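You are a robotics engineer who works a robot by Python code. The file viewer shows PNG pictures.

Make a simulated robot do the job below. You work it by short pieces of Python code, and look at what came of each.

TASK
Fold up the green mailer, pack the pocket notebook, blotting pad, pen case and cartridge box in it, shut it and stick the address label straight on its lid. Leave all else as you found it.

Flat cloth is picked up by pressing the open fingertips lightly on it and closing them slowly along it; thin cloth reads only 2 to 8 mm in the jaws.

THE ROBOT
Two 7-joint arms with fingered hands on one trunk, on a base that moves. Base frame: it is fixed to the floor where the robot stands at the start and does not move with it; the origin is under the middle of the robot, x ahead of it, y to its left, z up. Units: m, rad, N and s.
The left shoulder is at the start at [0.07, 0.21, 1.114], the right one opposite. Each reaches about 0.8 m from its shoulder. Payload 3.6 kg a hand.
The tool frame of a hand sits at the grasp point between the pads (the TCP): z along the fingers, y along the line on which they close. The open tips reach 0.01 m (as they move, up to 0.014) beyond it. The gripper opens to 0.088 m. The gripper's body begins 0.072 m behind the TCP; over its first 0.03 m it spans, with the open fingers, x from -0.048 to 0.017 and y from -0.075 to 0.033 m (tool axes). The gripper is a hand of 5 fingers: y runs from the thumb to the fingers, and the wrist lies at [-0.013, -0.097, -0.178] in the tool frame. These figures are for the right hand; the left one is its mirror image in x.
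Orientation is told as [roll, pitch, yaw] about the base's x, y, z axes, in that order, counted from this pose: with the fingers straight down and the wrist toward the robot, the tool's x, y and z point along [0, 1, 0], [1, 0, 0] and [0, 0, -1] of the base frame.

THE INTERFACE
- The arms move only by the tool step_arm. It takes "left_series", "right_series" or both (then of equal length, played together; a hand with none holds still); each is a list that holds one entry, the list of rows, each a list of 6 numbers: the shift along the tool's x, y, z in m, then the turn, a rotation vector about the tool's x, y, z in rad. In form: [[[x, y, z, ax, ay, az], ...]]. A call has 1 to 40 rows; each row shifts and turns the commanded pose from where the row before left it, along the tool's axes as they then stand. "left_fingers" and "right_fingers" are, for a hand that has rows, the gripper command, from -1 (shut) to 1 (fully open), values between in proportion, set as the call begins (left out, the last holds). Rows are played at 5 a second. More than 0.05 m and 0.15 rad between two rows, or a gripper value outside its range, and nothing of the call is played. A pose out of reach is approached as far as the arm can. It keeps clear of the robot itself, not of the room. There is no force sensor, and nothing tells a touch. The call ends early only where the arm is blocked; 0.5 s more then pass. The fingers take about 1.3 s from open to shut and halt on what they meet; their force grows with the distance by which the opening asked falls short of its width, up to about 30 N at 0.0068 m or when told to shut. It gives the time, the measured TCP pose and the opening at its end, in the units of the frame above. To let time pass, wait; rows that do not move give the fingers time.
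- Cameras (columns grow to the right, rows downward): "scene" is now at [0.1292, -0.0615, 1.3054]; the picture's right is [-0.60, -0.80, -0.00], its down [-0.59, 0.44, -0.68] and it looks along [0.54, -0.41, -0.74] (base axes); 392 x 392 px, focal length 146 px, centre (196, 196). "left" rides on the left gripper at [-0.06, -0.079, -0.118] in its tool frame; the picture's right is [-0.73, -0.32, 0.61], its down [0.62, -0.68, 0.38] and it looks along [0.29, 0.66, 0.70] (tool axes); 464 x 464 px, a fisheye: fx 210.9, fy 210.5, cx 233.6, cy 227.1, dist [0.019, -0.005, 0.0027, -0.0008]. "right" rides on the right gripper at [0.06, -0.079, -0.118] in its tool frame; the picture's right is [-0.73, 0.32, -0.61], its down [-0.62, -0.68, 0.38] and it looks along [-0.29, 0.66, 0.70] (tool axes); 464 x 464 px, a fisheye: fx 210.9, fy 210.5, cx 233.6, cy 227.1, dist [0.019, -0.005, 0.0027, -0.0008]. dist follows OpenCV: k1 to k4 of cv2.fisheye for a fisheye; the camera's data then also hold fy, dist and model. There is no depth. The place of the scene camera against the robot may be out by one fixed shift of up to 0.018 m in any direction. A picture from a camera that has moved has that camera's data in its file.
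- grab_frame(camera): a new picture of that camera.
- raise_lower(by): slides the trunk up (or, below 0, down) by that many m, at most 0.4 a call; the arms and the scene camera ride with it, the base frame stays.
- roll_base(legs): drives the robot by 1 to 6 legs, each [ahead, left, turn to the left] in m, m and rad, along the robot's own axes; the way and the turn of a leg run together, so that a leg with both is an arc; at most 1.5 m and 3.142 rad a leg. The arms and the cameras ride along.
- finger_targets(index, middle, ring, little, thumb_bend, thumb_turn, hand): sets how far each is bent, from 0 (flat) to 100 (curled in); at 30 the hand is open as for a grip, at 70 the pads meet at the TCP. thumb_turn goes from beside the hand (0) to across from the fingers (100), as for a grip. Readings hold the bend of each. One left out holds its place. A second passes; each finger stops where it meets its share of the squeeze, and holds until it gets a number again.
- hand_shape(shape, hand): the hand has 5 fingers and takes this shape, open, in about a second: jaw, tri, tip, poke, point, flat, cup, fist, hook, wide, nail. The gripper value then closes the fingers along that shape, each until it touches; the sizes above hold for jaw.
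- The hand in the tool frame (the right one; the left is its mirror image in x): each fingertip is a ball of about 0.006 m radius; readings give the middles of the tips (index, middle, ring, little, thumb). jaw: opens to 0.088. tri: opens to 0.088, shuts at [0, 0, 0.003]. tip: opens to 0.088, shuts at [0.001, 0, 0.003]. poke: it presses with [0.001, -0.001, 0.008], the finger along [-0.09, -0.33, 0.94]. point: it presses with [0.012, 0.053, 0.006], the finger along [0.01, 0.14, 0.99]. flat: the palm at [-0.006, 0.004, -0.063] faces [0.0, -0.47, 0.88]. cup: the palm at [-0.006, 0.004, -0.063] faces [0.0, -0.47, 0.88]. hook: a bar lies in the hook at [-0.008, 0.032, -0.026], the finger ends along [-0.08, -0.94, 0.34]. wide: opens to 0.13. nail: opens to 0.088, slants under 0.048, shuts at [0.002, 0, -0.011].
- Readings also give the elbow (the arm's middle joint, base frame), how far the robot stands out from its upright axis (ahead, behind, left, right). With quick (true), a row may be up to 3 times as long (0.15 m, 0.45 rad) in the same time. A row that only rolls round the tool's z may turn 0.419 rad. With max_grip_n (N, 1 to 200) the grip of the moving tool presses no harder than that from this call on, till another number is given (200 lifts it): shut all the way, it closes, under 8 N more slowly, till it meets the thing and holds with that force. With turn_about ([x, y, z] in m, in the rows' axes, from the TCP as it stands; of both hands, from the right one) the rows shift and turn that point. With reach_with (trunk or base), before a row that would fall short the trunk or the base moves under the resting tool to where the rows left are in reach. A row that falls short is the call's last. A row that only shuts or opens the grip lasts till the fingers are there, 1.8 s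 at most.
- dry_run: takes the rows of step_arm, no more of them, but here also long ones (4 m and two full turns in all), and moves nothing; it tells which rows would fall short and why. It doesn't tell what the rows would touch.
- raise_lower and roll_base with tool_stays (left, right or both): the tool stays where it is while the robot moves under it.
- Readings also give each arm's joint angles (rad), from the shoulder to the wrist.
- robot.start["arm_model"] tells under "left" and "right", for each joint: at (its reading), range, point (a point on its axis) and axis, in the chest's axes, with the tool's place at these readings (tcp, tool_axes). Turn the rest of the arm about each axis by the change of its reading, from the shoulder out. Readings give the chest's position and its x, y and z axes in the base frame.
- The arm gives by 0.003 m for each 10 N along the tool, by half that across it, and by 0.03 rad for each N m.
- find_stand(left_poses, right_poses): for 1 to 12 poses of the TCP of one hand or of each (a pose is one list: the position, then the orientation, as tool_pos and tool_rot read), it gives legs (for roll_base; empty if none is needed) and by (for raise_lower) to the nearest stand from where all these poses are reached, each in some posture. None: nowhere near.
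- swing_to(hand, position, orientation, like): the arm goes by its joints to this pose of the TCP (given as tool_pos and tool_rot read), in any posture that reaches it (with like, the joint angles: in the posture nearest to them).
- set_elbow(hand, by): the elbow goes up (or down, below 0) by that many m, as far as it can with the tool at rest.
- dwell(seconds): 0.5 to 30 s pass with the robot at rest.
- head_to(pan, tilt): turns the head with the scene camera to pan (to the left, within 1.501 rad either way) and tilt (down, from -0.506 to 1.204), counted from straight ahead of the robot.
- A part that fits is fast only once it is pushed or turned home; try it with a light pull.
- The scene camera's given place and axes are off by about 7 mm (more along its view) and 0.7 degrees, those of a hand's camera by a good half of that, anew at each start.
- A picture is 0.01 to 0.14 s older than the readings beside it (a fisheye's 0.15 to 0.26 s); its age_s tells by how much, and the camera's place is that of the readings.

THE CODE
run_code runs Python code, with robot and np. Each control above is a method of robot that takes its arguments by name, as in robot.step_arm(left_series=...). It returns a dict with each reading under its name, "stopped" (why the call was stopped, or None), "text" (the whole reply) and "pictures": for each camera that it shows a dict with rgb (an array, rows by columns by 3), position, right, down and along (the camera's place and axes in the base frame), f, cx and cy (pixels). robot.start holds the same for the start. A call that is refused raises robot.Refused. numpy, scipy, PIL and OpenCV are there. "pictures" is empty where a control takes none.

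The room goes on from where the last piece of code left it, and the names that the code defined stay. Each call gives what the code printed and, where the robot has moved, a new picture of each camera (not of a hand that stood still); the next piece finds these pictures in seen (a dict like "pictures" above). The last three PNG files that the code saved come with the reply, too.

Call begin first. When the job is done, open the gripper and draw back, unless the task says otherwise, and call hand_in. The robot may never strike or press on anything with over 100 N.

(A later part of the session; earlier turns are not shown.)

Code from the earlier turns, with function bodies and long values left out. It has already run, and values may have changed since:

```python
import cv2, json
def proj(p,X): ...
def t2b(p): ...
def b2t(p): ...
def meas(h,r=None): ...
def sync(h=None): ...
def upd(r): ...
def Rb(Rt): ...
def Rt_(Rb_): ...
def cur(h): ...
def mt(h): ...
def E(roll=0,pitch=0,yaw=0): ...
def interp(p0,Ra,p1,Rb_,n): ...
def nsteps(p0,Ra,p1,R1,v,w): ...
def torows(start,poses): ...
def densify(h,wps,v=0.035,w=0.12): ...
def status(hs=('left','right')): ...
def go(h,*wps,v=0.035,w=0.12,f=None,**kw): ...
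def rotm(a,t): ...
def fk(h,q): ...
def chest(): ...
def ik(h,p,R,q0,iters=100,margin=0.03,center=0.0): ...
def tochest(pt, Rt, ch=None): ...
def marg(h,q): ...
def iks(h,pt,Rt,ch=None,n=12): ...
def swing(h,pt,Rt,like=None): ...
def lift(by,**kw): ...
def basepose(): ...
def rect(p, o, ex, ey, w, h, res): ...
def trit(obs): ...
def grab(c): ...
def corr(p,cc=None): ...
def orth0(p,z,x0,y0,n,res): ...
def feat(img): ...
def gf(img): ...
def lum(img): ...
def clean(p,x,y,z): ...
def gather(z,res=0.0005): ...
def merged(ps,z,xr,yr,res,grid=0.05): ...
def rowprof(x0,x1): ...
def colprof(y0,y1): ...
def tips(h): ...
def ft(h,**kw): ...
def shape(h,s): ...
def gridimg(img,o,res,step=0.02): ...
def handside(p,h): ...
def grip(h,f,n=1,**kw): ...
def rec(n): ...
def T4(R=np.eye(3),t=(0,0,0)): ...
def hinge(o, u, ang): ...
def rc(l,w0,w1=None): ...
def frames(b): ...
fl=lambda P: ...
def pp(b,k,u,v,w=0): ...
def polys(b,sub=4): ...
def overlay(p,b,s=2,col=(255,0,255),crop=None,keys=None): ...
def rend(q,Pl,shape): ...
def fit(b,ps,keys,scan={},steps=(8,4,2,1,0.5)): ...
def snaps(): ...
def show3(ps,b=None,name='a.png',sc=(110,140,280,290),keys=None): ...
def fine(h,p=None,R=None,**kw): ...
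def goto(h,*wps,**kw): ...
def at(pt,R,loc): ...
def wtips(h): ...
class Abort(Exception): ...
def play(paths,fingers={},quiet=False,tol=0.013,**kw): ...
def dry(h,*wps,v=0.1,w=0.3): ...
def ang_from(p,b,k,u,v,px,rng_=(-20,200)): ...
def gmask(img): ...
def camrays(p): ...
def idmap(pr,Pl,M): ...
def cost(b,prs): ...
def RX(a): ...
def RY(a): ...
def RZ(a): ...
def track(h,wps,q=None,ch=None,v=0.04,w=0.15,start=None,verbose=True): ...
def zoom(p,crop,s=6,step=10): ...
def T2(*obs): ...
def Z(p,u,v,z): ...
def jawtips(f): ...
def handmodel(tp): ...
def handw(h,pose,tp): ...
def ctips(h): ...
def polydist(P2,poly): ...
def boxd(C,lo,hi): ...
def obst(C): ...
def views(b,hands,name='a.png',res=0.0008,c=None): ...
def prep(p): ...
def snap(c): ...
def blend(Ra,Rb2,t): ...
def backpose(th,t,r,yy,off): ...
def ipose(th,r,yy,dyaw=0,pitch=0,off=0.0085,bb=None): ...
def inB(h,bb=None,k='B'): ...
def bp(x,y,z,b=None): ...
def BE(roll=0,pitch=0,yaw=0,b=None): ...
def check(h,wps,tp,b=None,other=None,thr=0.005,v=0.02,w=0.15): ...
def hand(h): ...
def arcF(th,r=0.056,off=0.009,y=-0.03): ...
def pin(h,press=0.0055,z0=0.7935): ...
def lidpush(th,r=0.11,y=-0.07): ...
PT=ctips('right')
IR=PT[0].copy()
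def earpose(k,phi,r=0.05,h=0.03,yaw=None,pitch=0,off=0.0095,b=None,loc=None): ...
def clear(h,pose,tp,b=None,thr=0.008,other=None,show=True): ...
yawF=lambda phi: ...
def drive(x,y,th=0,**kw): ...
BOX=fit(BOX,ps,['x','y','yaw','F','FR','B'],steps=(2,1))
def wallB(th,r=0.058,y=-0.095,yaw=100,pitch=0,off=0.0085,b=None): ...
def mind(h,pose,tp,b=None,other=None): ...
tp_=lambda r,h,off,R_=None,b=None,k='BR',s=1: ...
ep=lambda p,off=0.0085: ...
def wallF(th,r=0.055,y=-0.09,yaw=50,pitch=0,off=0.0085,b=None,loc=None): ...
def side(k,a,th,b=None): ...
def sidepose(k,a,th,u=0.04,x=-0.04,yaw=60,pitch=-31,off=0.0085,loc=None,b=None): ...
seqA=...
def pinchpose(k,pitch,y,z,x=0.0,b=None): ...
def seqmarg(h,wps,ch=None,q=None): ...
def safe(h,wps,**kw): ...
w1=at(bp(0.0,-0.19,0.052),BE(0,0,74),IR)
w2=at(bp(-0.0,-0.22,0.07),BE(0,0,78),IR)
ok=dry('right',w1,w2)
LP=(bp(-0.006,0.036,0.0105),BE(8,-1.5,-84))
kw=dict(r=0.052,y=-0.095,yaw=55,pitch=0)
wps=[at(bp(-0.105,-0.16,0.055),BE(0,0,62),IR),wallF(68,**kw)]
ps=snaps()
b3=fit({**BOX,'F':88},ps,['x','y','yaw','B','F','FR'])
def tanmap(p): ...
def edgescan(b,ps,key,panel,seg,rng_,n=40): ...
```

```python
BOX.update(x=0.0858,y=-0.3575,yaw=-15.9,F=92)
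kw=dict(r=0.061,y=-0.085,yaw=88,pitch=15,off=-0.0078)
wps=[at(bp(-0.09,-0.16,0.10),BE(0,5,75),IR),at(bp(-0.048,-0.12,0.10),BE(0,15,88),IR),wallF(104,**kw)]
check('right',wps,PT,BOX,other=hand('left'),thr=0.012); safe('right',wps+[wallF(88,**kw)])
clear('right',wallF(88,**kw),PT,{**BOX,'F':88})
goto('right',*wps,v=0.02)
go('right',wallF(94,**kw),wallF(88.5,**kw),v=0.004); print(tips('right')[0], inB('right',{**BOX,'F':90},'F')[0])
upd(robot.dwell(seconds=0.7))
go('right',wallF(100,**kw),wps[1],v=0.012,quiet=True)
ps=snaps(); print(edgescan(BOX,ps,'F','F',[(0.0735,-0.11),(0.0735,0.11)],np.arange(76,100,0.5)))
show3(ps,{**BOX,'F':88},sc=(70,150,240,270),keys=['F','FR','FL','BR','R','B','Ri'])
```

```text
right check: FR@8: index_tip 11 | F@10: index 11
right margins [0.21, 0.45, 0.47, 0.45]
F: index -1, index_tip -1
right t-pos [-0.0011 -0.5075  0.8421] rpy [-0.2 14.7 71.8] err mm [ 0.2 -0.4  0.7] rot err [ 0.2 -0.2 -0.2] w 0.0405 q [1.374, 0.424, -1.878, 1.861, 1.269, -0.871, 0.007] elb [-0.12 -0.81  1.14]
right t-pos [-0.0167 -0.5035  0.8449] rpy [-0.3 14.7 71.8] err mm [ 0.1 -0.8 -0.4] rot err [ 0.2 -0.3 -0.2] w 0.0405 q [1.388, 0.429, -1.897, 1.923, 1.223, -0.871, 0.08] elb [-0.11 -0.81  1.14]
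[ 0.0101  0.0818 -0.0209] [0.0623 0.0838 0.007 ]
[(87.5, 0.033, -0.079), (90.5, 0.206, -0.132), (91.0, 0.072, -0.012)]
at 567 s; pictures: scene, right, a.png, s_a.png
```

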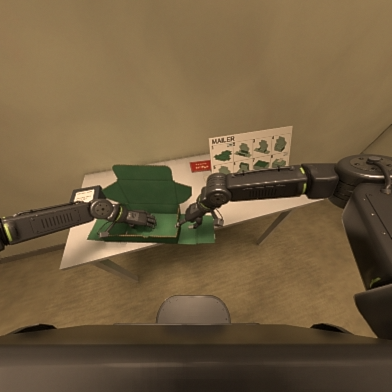

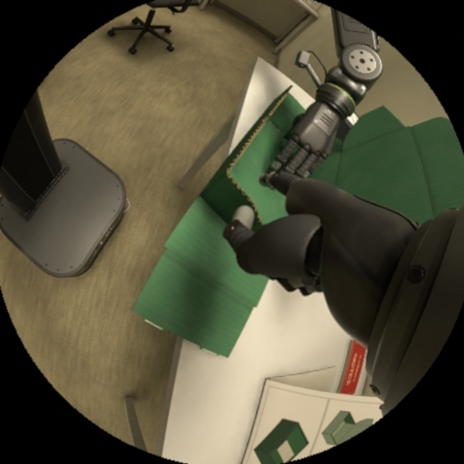

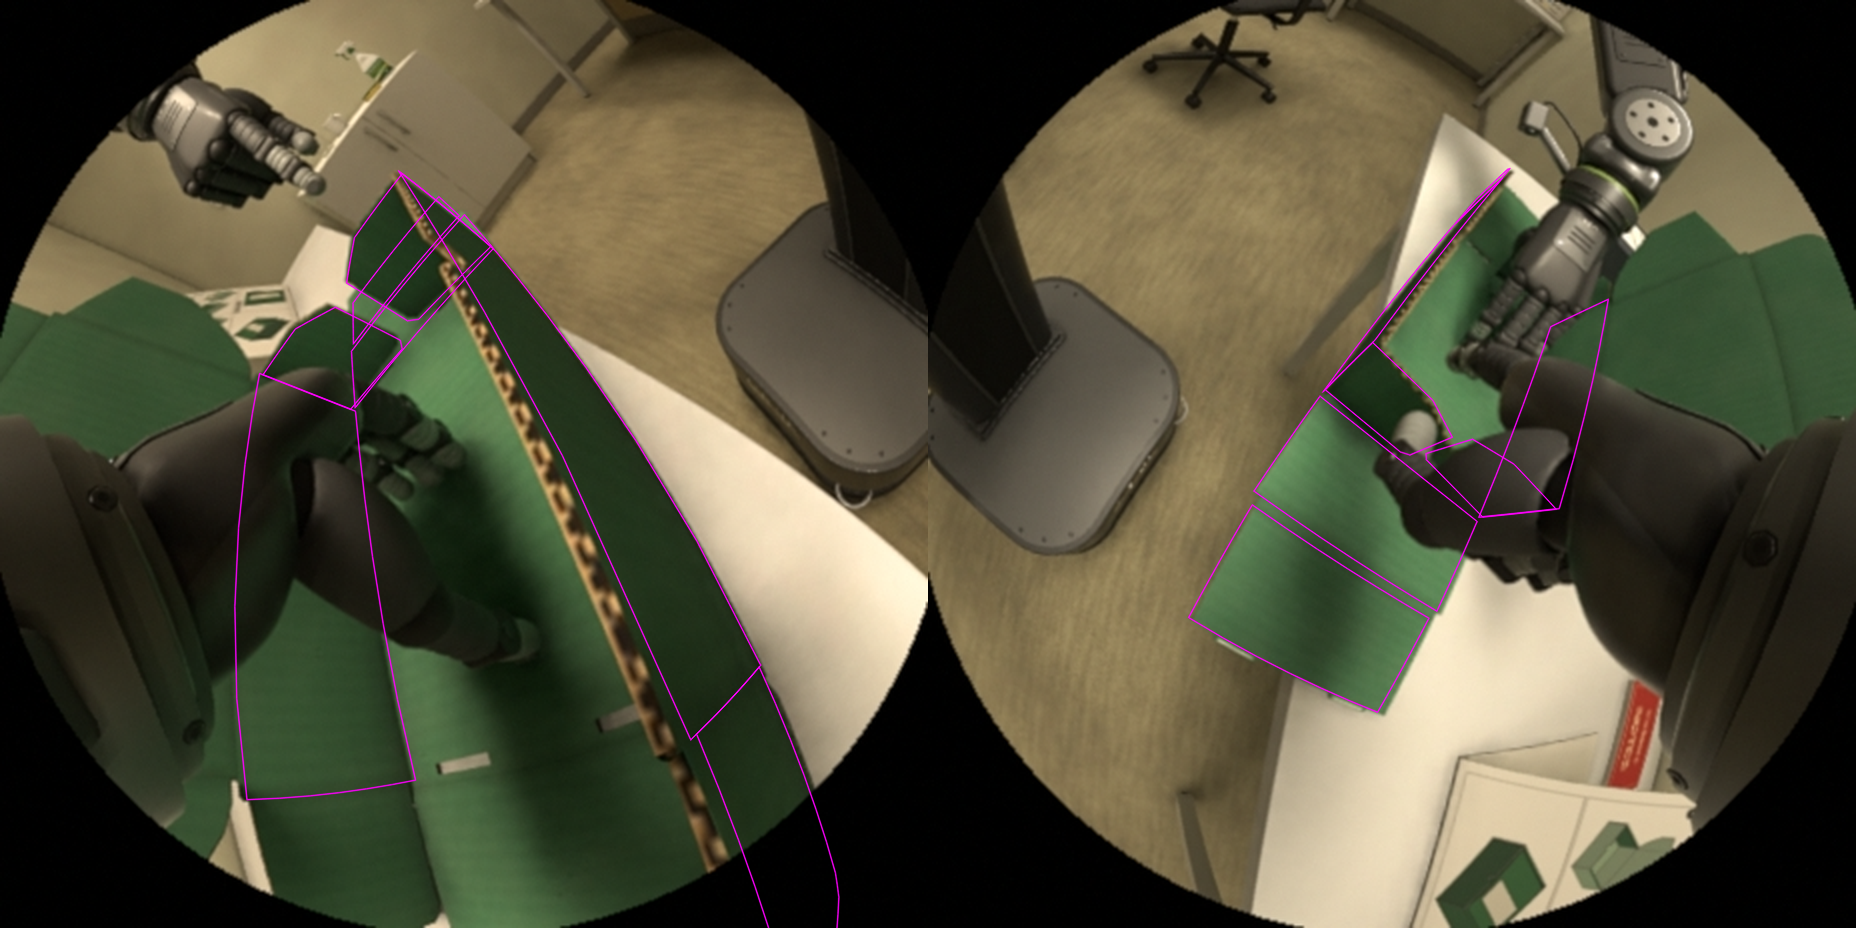

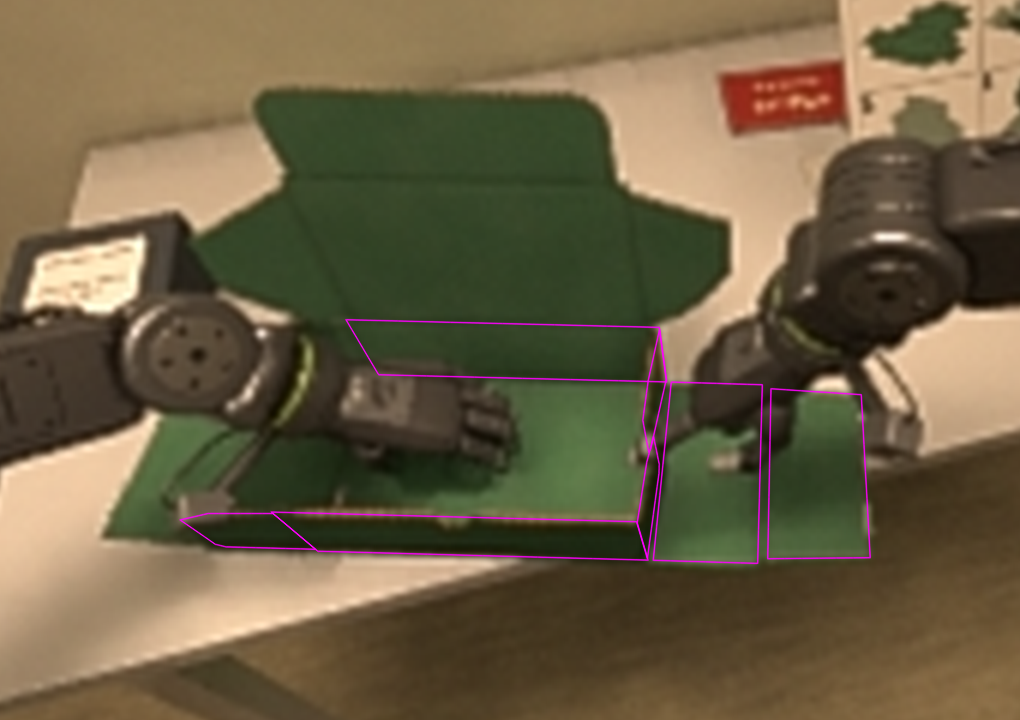

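```python
goto('right',wallF(102,**kw),v=0.02)
go('right',wallF(94,**kw),wallF(85.5,**kw),v=0.004,quiet=True); print(tips('right')[0], inB('right',{**BOX,'F':90},'F')[0])
upd(robot.dwell(seconds=1.0))
go('right',wallF(100,**kw),wps[1],v=0.012,quiet=True)
ps=snaps(); print(edgescan(BOX,ps,'F','F',[(0.0735,-0.11),(0.0735,0.11)],np.arange(76,100,0.5)))
BOX['F']=88
print(Z(ps[2],178,345,0.78),Z(ps[2],166,440,0.78))
u0=at(bp(-0.11,-0.265,0.04),BE(0,-25,55),IR); u1=at(bp(-0.105,-0.275,-0.022),BE(0,-38,52),IR); u2=sidepose('R',0,0,pitch=-38,yaw=52,x=-0.046,off=0.022); u3=sidepose('R',0,0,pitch=-38,yaw=52,x=-0.046,off=0.0085)
wps=[at(bp(-0.06,-0.22,0.08),BE(0,-5,70),IR),u0,u1,u2]
check('right',wps,PT,BOX,other=hand('left'),thr=0.02); safe('right',wps+[u3]+[sidepose('R',a,th,pitch=p,yaw=y,x=x) for a,th,p,y,x in seqA[1:]])
clear('right',u3,PT,BOX,thr=0.02); print(u2[0]+u2[1]@IR)
```

```text
right t-pos [-0.0034 -0.5082  0.8431] rpy [-0.2 14.8 72.4] err mm [-0.2 -1.6  0.9] rot err [ 0.1 -0.3  0.3] w 0.0405 q [1.395, 0.428, -1.892, 1.88, 1.276, -0.866, 0.014] elb [-0.12 -0.81  1.14]
[ 0.009   0.0816 -0.0214] [0.0643 0.0862 0.0036]
[(84.0, 0.029, -0.069), (86.0, 0.221, -0.132), (87.0, 0.099, 0.038)]
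[ 0.0085 -0.6344  0.78  ] [ 0.0202 -0.7814  0.78  ]
right check: Ri@18: index 2, index_tip 13 | table@18: index_tip 19
right margins [0.3, 0.41, 0.75, 0.95, 0.89, 0.64, 0.53, 0.45, 0.42, 0.37, 0.24, 0.03, 0.03, 0.03, 0.07]
table: index_tip 19 | Ri: index -9, index_tip -1
[-0.0241 -0.5754  0.76  ]
at 574 s; pictures: scene, right
```

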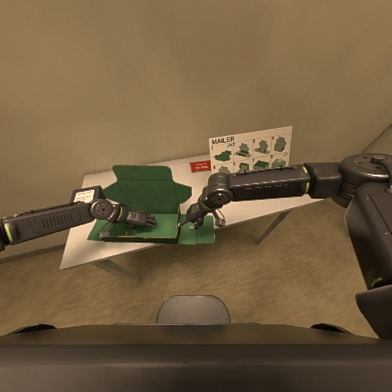

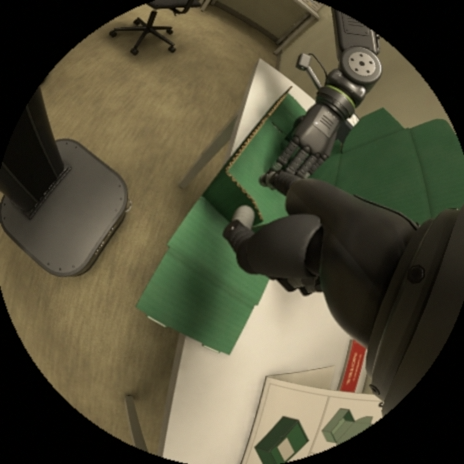

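```python
BOX['F']=86.5
u1=at(bp(-0.105,-0.275,-0.026),BE(0,-40,52),IR); u2=sidepose('R',0,0,pitch=-40,yaw=52,x=-0.046,off=0.026)
goto('right',wps[0],u0,u1,u2,v=0.025)
wA=[sidepose('R',a,th,pitch=p,yaw=y,x=x) for a,th,p,y,x in seqA[1:]]
track('right',wA); dry('right',*wA)
ps=snaps(); show3(ps,BOX,sc=(70,150,240,270))
```

```text
right t-pos [-0.0583 -0.6128  0.6888] rpy [  0.1 -40.1  35.8] err mm [-0.6 -0.2 -0.9] rot err [ 0.1 -0.1 -0.3] w 0.0404 q [-0.19, 0.599, -0.614, 1.506, -0.419, 0.449, 0.703] elb [-0.43 -0.79  0.94]
0 ok [-0.01  0.93 -0.89  1.87 -0.44  0.09  0.98] margin 0.64
1 ok [ 0.38  1.06 -1.26  1.99 -0.39 -0.01  1.12] margin 0.53
2 ok [ 0.89  1.05 -1.72  2.06 -0.24 -0.1   1.15] margin 0.45
3 ok [ 1.31  0.9  -2.07  2.09  0.01 -0.17  1.11] margin 0.42
4 ok [ 1.53  0.69 -2.21  2.04  0.24 -0.18  1.07] margin 0.35
5 ok [ 1.68  0.49 -2.34  1.95  0.38 -0.1   1.07] margin 0.23
6 ok [ 1.88  0.2  -2.53  1.86  0.54  0.01  1.14] margin 0.03
7 ok [ 1.91  0.06 -2.54  1.75 -0.71  0.18  2.45] margin 0.03
8 ok [ 1.94 -0.06 -2.54  1.69 -0.88  0.33  2.71] margin 0.03
9 ok [ 1.93 -0.19 -2.5   1.56 -0.95  0.63  2.85] margin 0.07
10 rows: ['every row is in reach']
at 578 s; pictures: scene, right, left, a.png, s_a.png
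```

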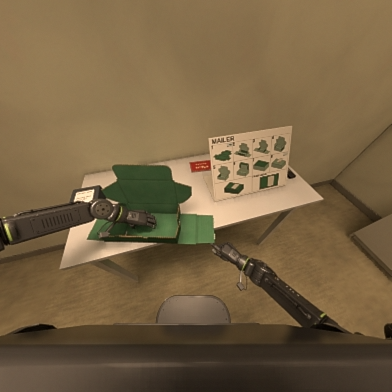

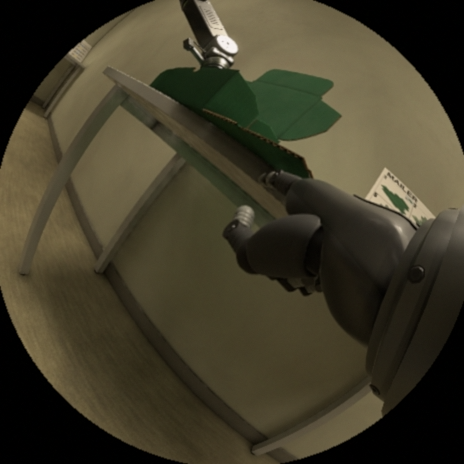

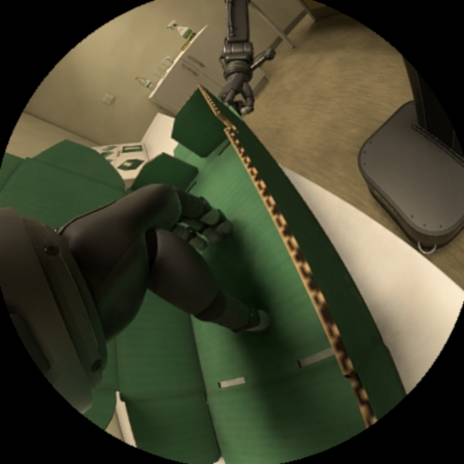

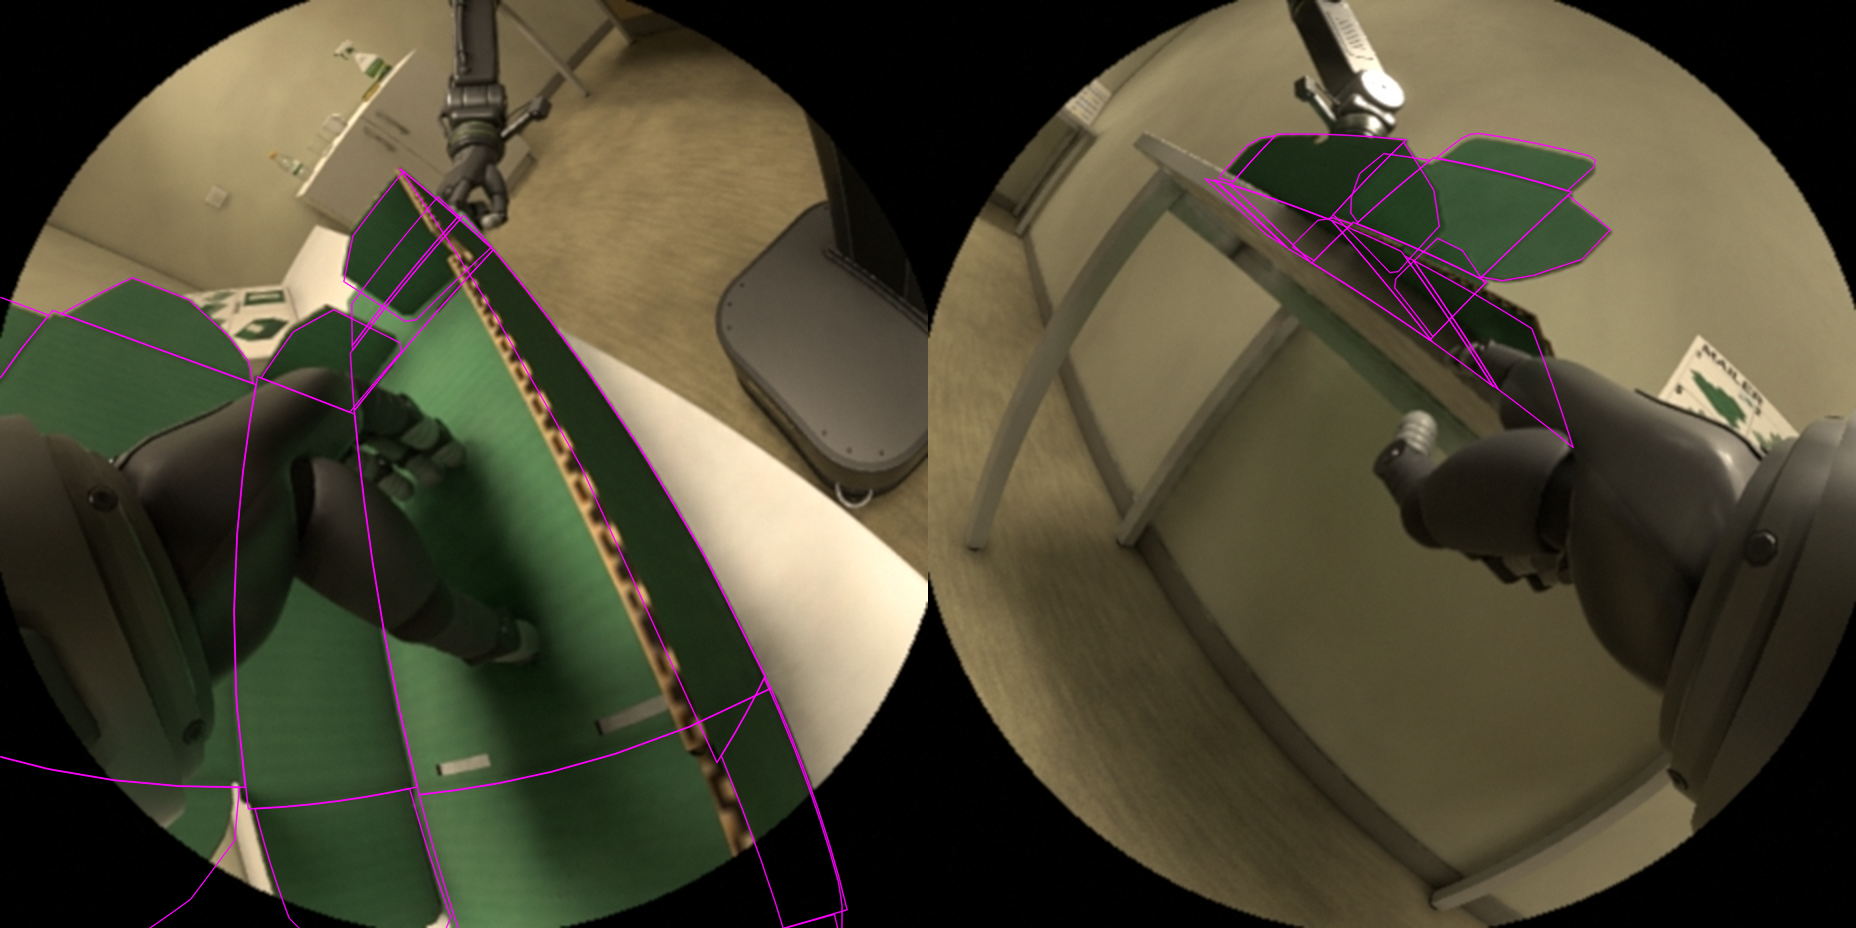

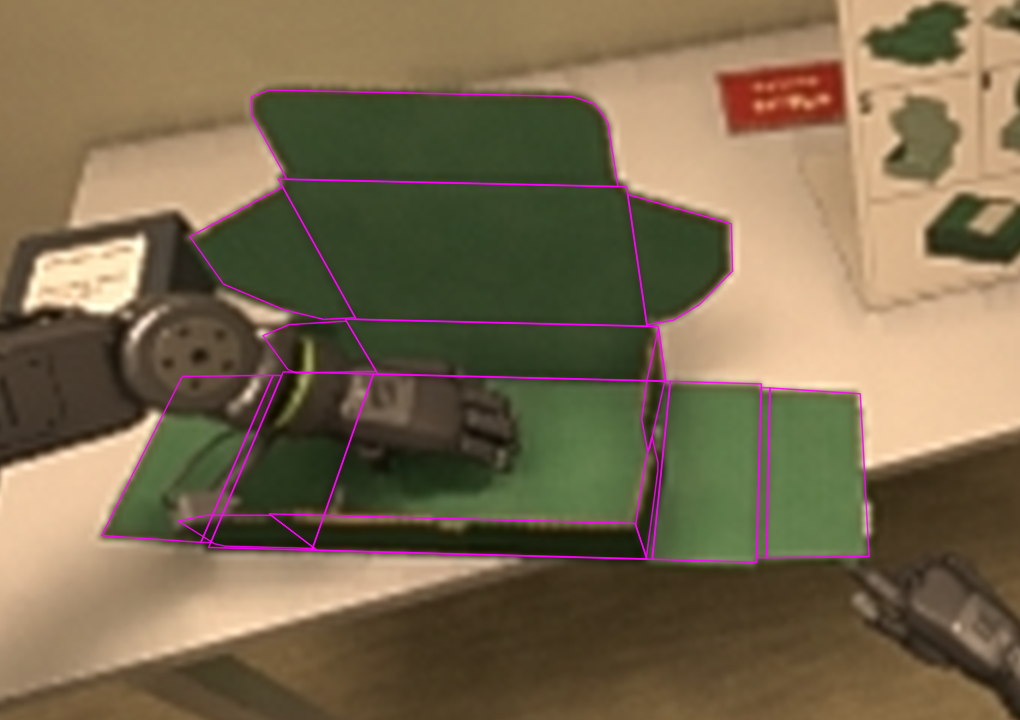

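```python
seqA=[(0,0,-40,52,-0.046),(12,8,-35,55,-0.045),(25,14,-27,60,-0.042),(40,14,-18,64,-0.038),(55,14,-10,68,-0.034),(72,14,-5,72,-0.03),(90,14,0,76,-0.027),(90,45,3,80,-0.024),(90,70,8,84,-0.022),(90,95,14,86,-0.02),(90,115,22,86,-0.02),(90,135,32,86,-0.02)]
wA=[sidepose('R',a,th,pitch=p,yaw=y,x=x) for a,th,p,y,x in seqA]
for (a,th,p,y,x),w in zip(seqA,wA): print(a,th,{k:v for k,v in mind('right',w,PT,side('R',a,th),other=hand('left')).items() if v<15})
track('right',wA)
go('right',*wA[:5],v=0.012); print(tips('right')[0])
ps=snaps(); b3=fit(side('R',55,14),ps,['x','y','yaw','R','Rs','Ri']); show3(ps,b3,sc=(70,150,240,270))
```

```text
0 0 {'Ri': -8}
12 8 {'Ri': -3}
25 14 {'Ri': 0}
40 14 {'Ri': 0}
55 14 {'Ri': 0}
72 14 {'Ri': 0}
90 14 {'Ri': 0}
90 45 {'Ri': 0}
90 70 {'Ri': 0}
90 95 {'Ri': 0}
90 115 {'FR': 14, 'R': 10, 'Rs': 8, 'Ri': 0}
90 135 {'FR': 8, 'R': 4, 'Rs': 4, 'Ri': 0}
0 ok [-0.2   0.64 -0.62  1.59 -0.41  0.4   0.73] margin 0.93
1 ok [-0.1   0.84 -0.77  1.79 -0.43  0.22  0.9 ] margin 0.73
2 ok [ 0.37  1.06 -1.27  1.97 -0.42 -0.    1.14] margin 0.54
3 ok [ 1.14  1.05 -1.99  2.11 -0.12 -0.19  1.13] margin 0.41
4 ok [ 1.55  0.89 -2.29  2.17  0.28 -0.27  0.98] margin 0.28
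5 ok [ 1.74  0.69 -2.37  2.15  0.53 -0.28  0.92] margin 0.19
6 ok [ 1.86  0.45 -2.43  2.07  0.77 -0.23  0.88] margin 0.14
7 ok [ 1.94  0.25 -2.5   1.97  0.94 -0.12  0.82] margin 0.06
8 ok [ 1.88  0.21 -2.42  1.87  1.65 -0.25  0.07] margin 0.15
9 ok [ 1.77  0.21 -2.29  1.78  1.67 -0.48 -0.02] margin 0.28
10 ok [ 1.72  0.17 -2.2   1.71  1.65 -0.69 -0.01] margin 0.36
11 ok [ 1.63  0.11 -2.09  1.61  1.61 -0.97 -0.  ] margin 0.44
right t-pos [-0.036  -0.5923  0.8479] rpy [-0.1 -9.9 51.9] err mm [ 0.5  1.8 -1.4] rot err [-0.1 -0.  -0.3] w 0.0486 q [1.564, 0.869, -2.311, 2.173, 0.208, -0.286, 1.063] elb [-0.21 -0.91  1.18]
[ 0.0003  0.0867 -0.0293]
fit {'x': 0.087, 'y': -0.3593, 'yaw': -15.75, 'R': 53.0, 'Rs': 17.0, 'Ri': 11.0} cost 23035
at 583 s; pictures: scene, right, a.png, s_a.png
```

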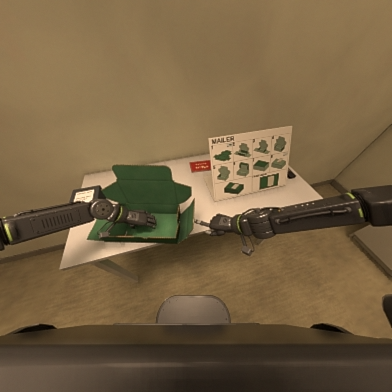

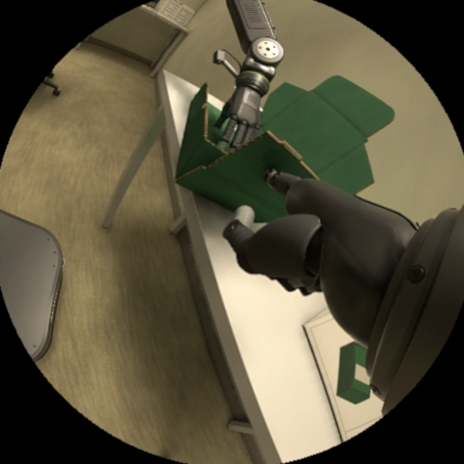

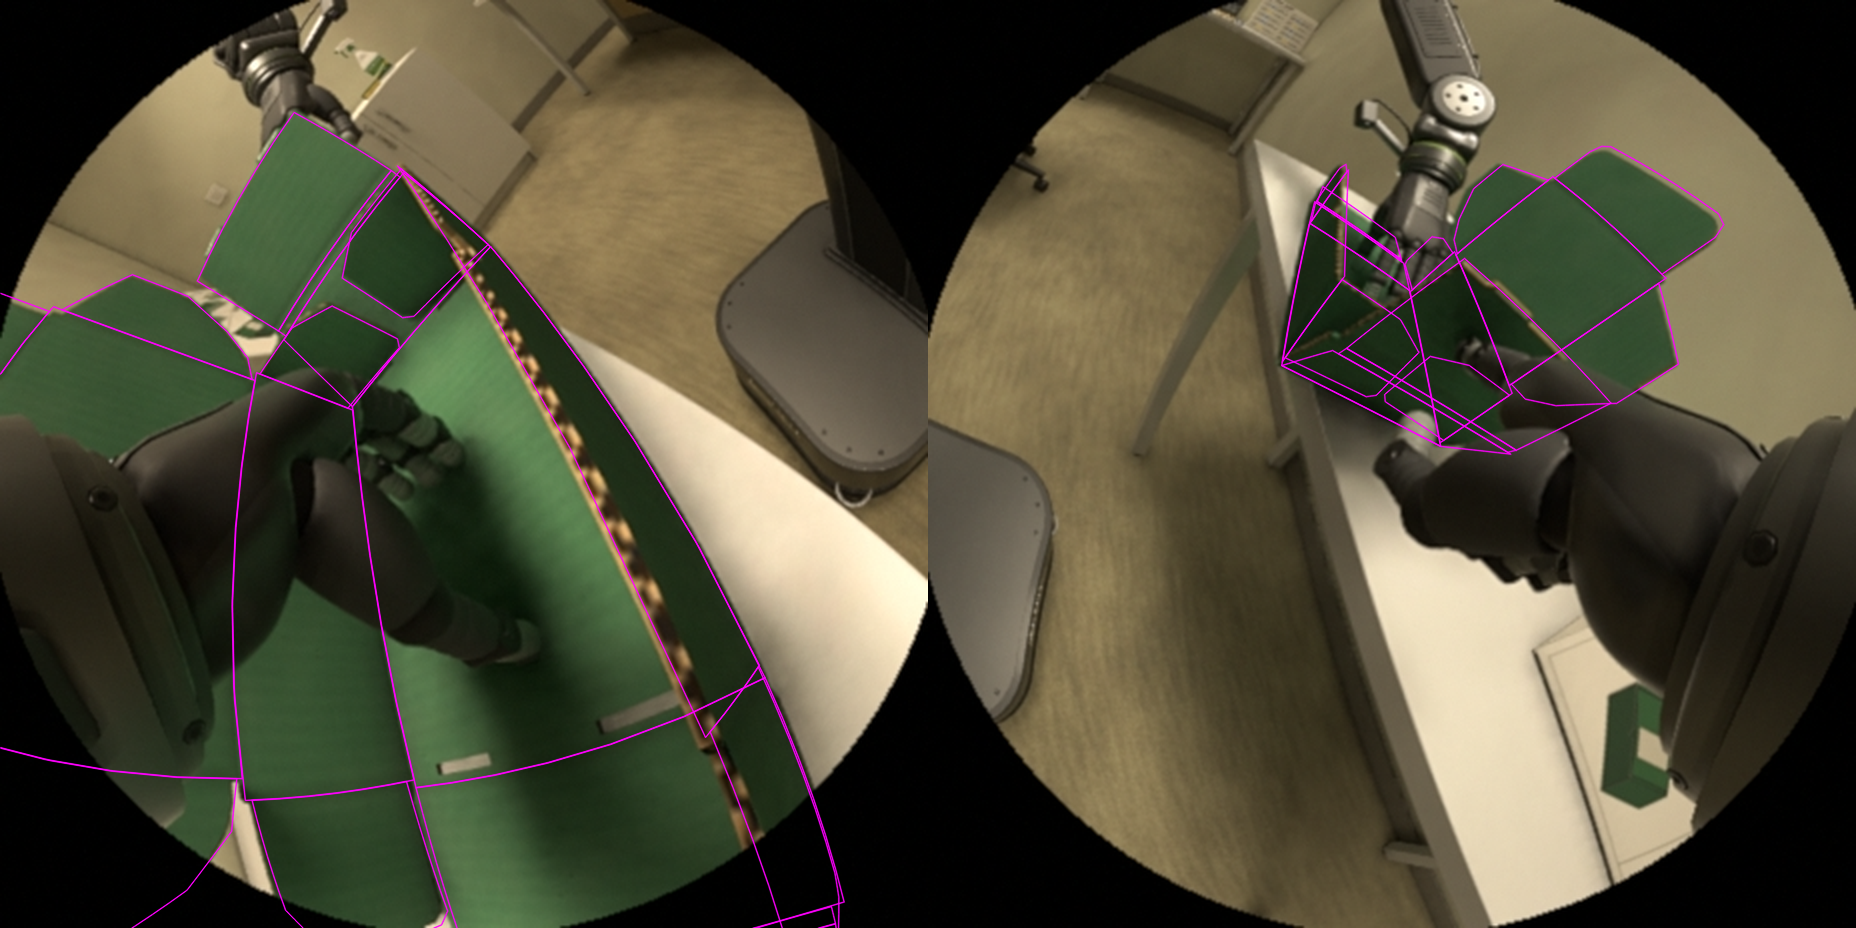

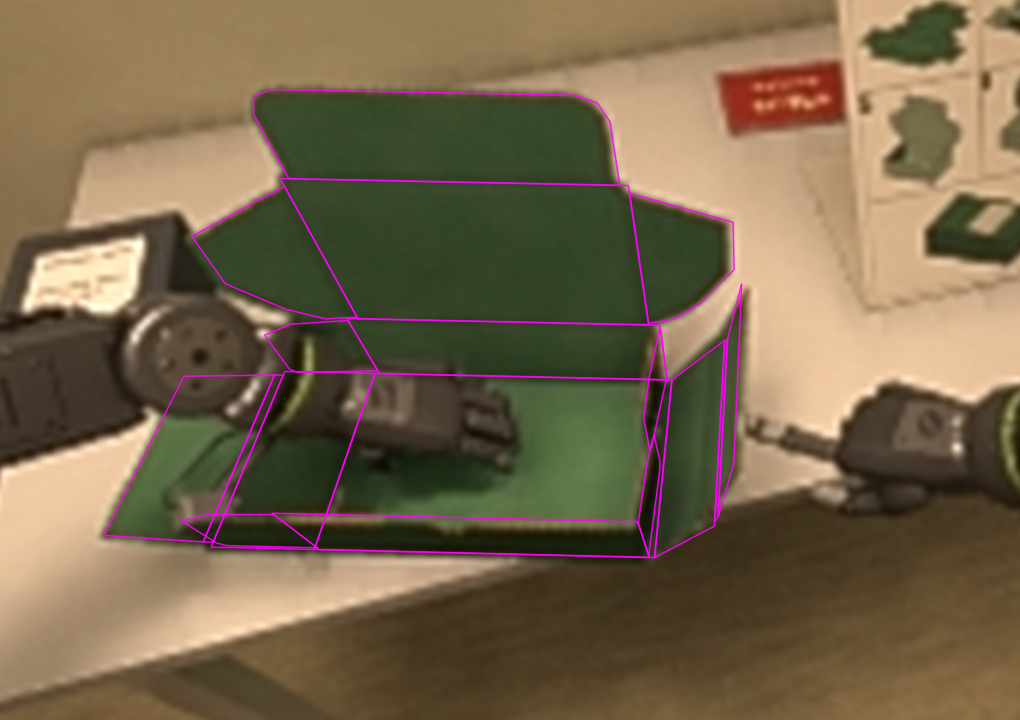

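```python
BOX.update(x=0.0863,y=-0.3583,yaw=-15.8)
print('tip in Ri',inB('right',b3,'Ri')[0])
go('right',*wA[5:9],v=0.01); print(tips('right')[0])
ps=snaps(); b3=fit(side('R',88,70),ps,['x','y','yaw','R','Rs','Ri']); show3(ps,b3,sc=(70,150,240,270)); print('tip in Ri',inB('right',b3,'Ri')[0])
```

```text
tip in Ri [ 0.0469 -0.0248 -0.01  ]
right t-pos [ 0.0218 -0.5087  0.8755] rpy [-0.1  7.9 67.7] err mm [0.4 0.7 1. ] rot err [ 0.1 -0.1 -0.4] w 0.0481 q [1.511, 0.466, -1.943, 1.883, 1.365, -0.705, 0.04] elb [-0.12 -0.82  1.17]
[ 0.0076  0.0879 -0.0306]
fit {'x': 0.0863, 'y': -0.3577, 'yaw': -15.5, 'R': 91.0, 'Rs': 24.0, 'Ri': 35.0} cost 23636
tip in Ri [ 0.0546 -0.0185 -0.0059]
at 587 s; pictures: scene, right, a.png, s_a.png
```

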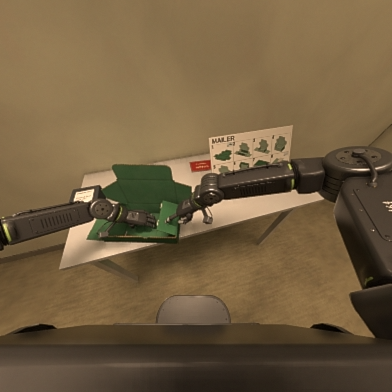

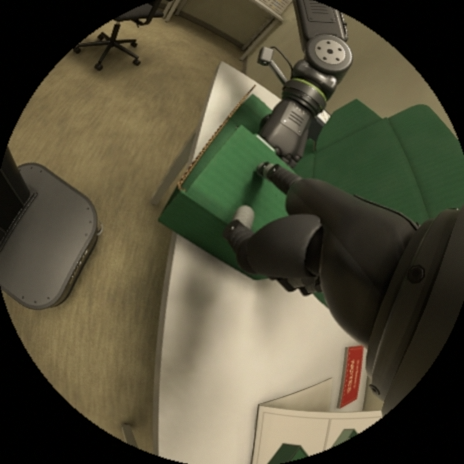

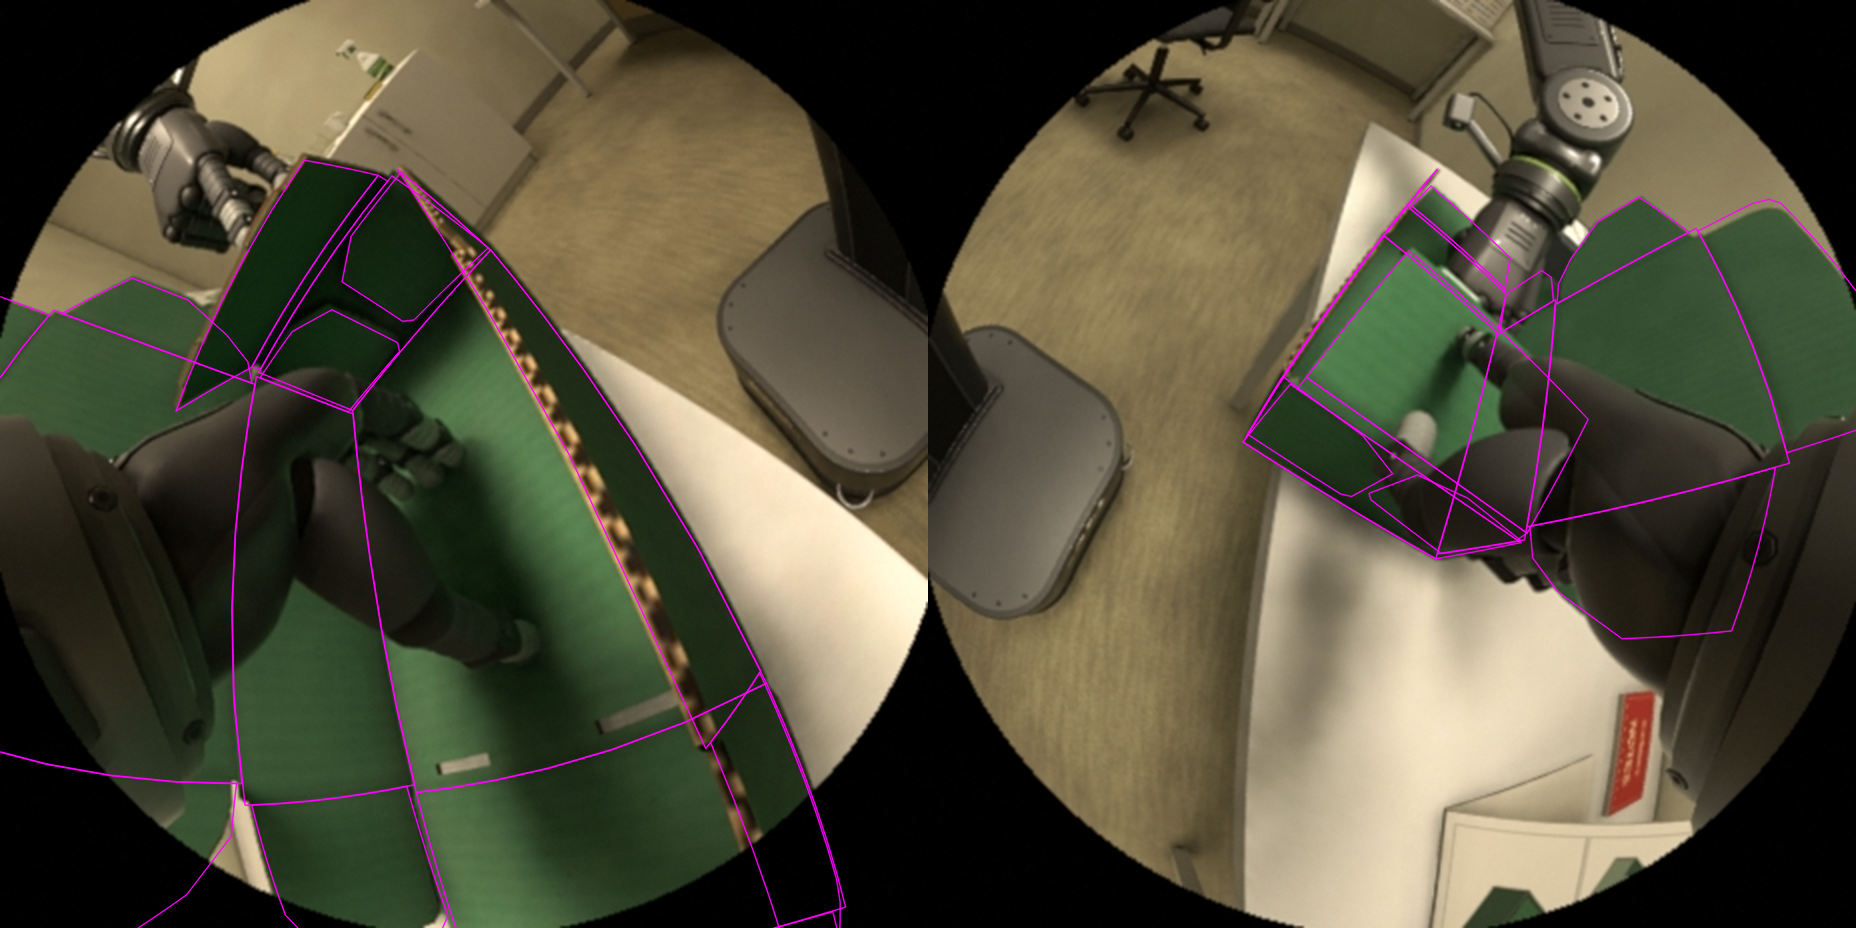

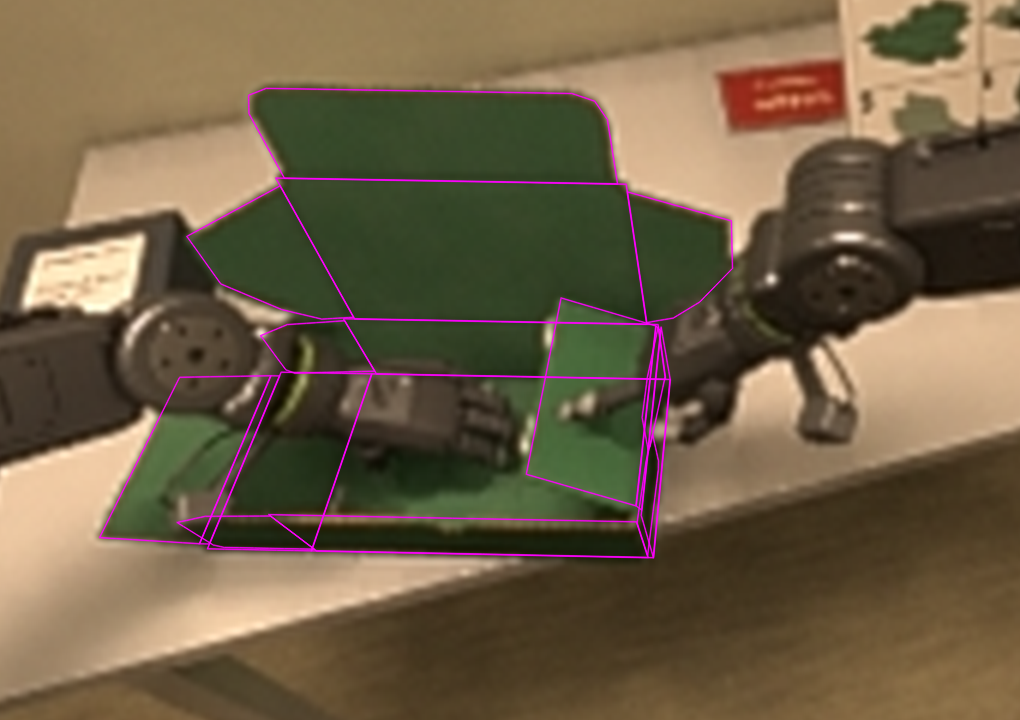

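```python
IRd=np.array([0.008,0.0879,-0.0306])
seqB=[(90,75,12,86,0.052),(90,90,18,86,0.051),(90,103,24,86,0.050),(90,116,30,86,0.049)]
wB=[sidepose('R',a,th,pitch=p,yaw=y,x=-0.02,u=u,loc=IRd,off=0.0075) for a,th,p,y,u in seqB]
tpd=PT.copy(); tpd[0]=IRd
for (a,th,p,y,u),w in zip(seqB,wB): print(a,th,{k:v for k,v in mind('right',w,tpd,side('R',a,th),other=hand('left')).items() if v<15})
safe('right',wB)
go('right',*wB,v=0.008); print(tips('right')[0])
ps=snaps(); b3=side('R',90,114); show3(ps,b3,sc=(70,150,240,270),keys=['R','Rs','Ri','F','B']); print('tip in Ri',inB('right',b3,'Ri')[0])
```

```text
90 75 {'Ri': -1}
90 90 {'Rs': 13, 'Ri': -1}
90 103 {'FR': 14, 'R': 10, 'Rs': 8, 'Ri': -1}
90 116 {'FR': 9, 'R': 5, 'Rs': 5, 'Ri': -1}
right margins [0.62, 0.51, 0.41, 0.32]
right t-pos [ 0.0247 -0.5027  0.8625] rpy [ 0.1 29.6 70.4] err mm [-0.9  2.9  1.1] rot err [ 0.4 -0.1  0.1] w 0.04 q [1.576, 0.173, -2.007, 1.658, 1.536, -1.007, 0.014] elb [-0.08 -0.74  1.19]
[ 0.0031  0.0787 -0.0195]
tip in Ri [ 0.0405 -0.0178  0.0019]
at 589 s; pictures: scene, right, a.png, s_a.png
```

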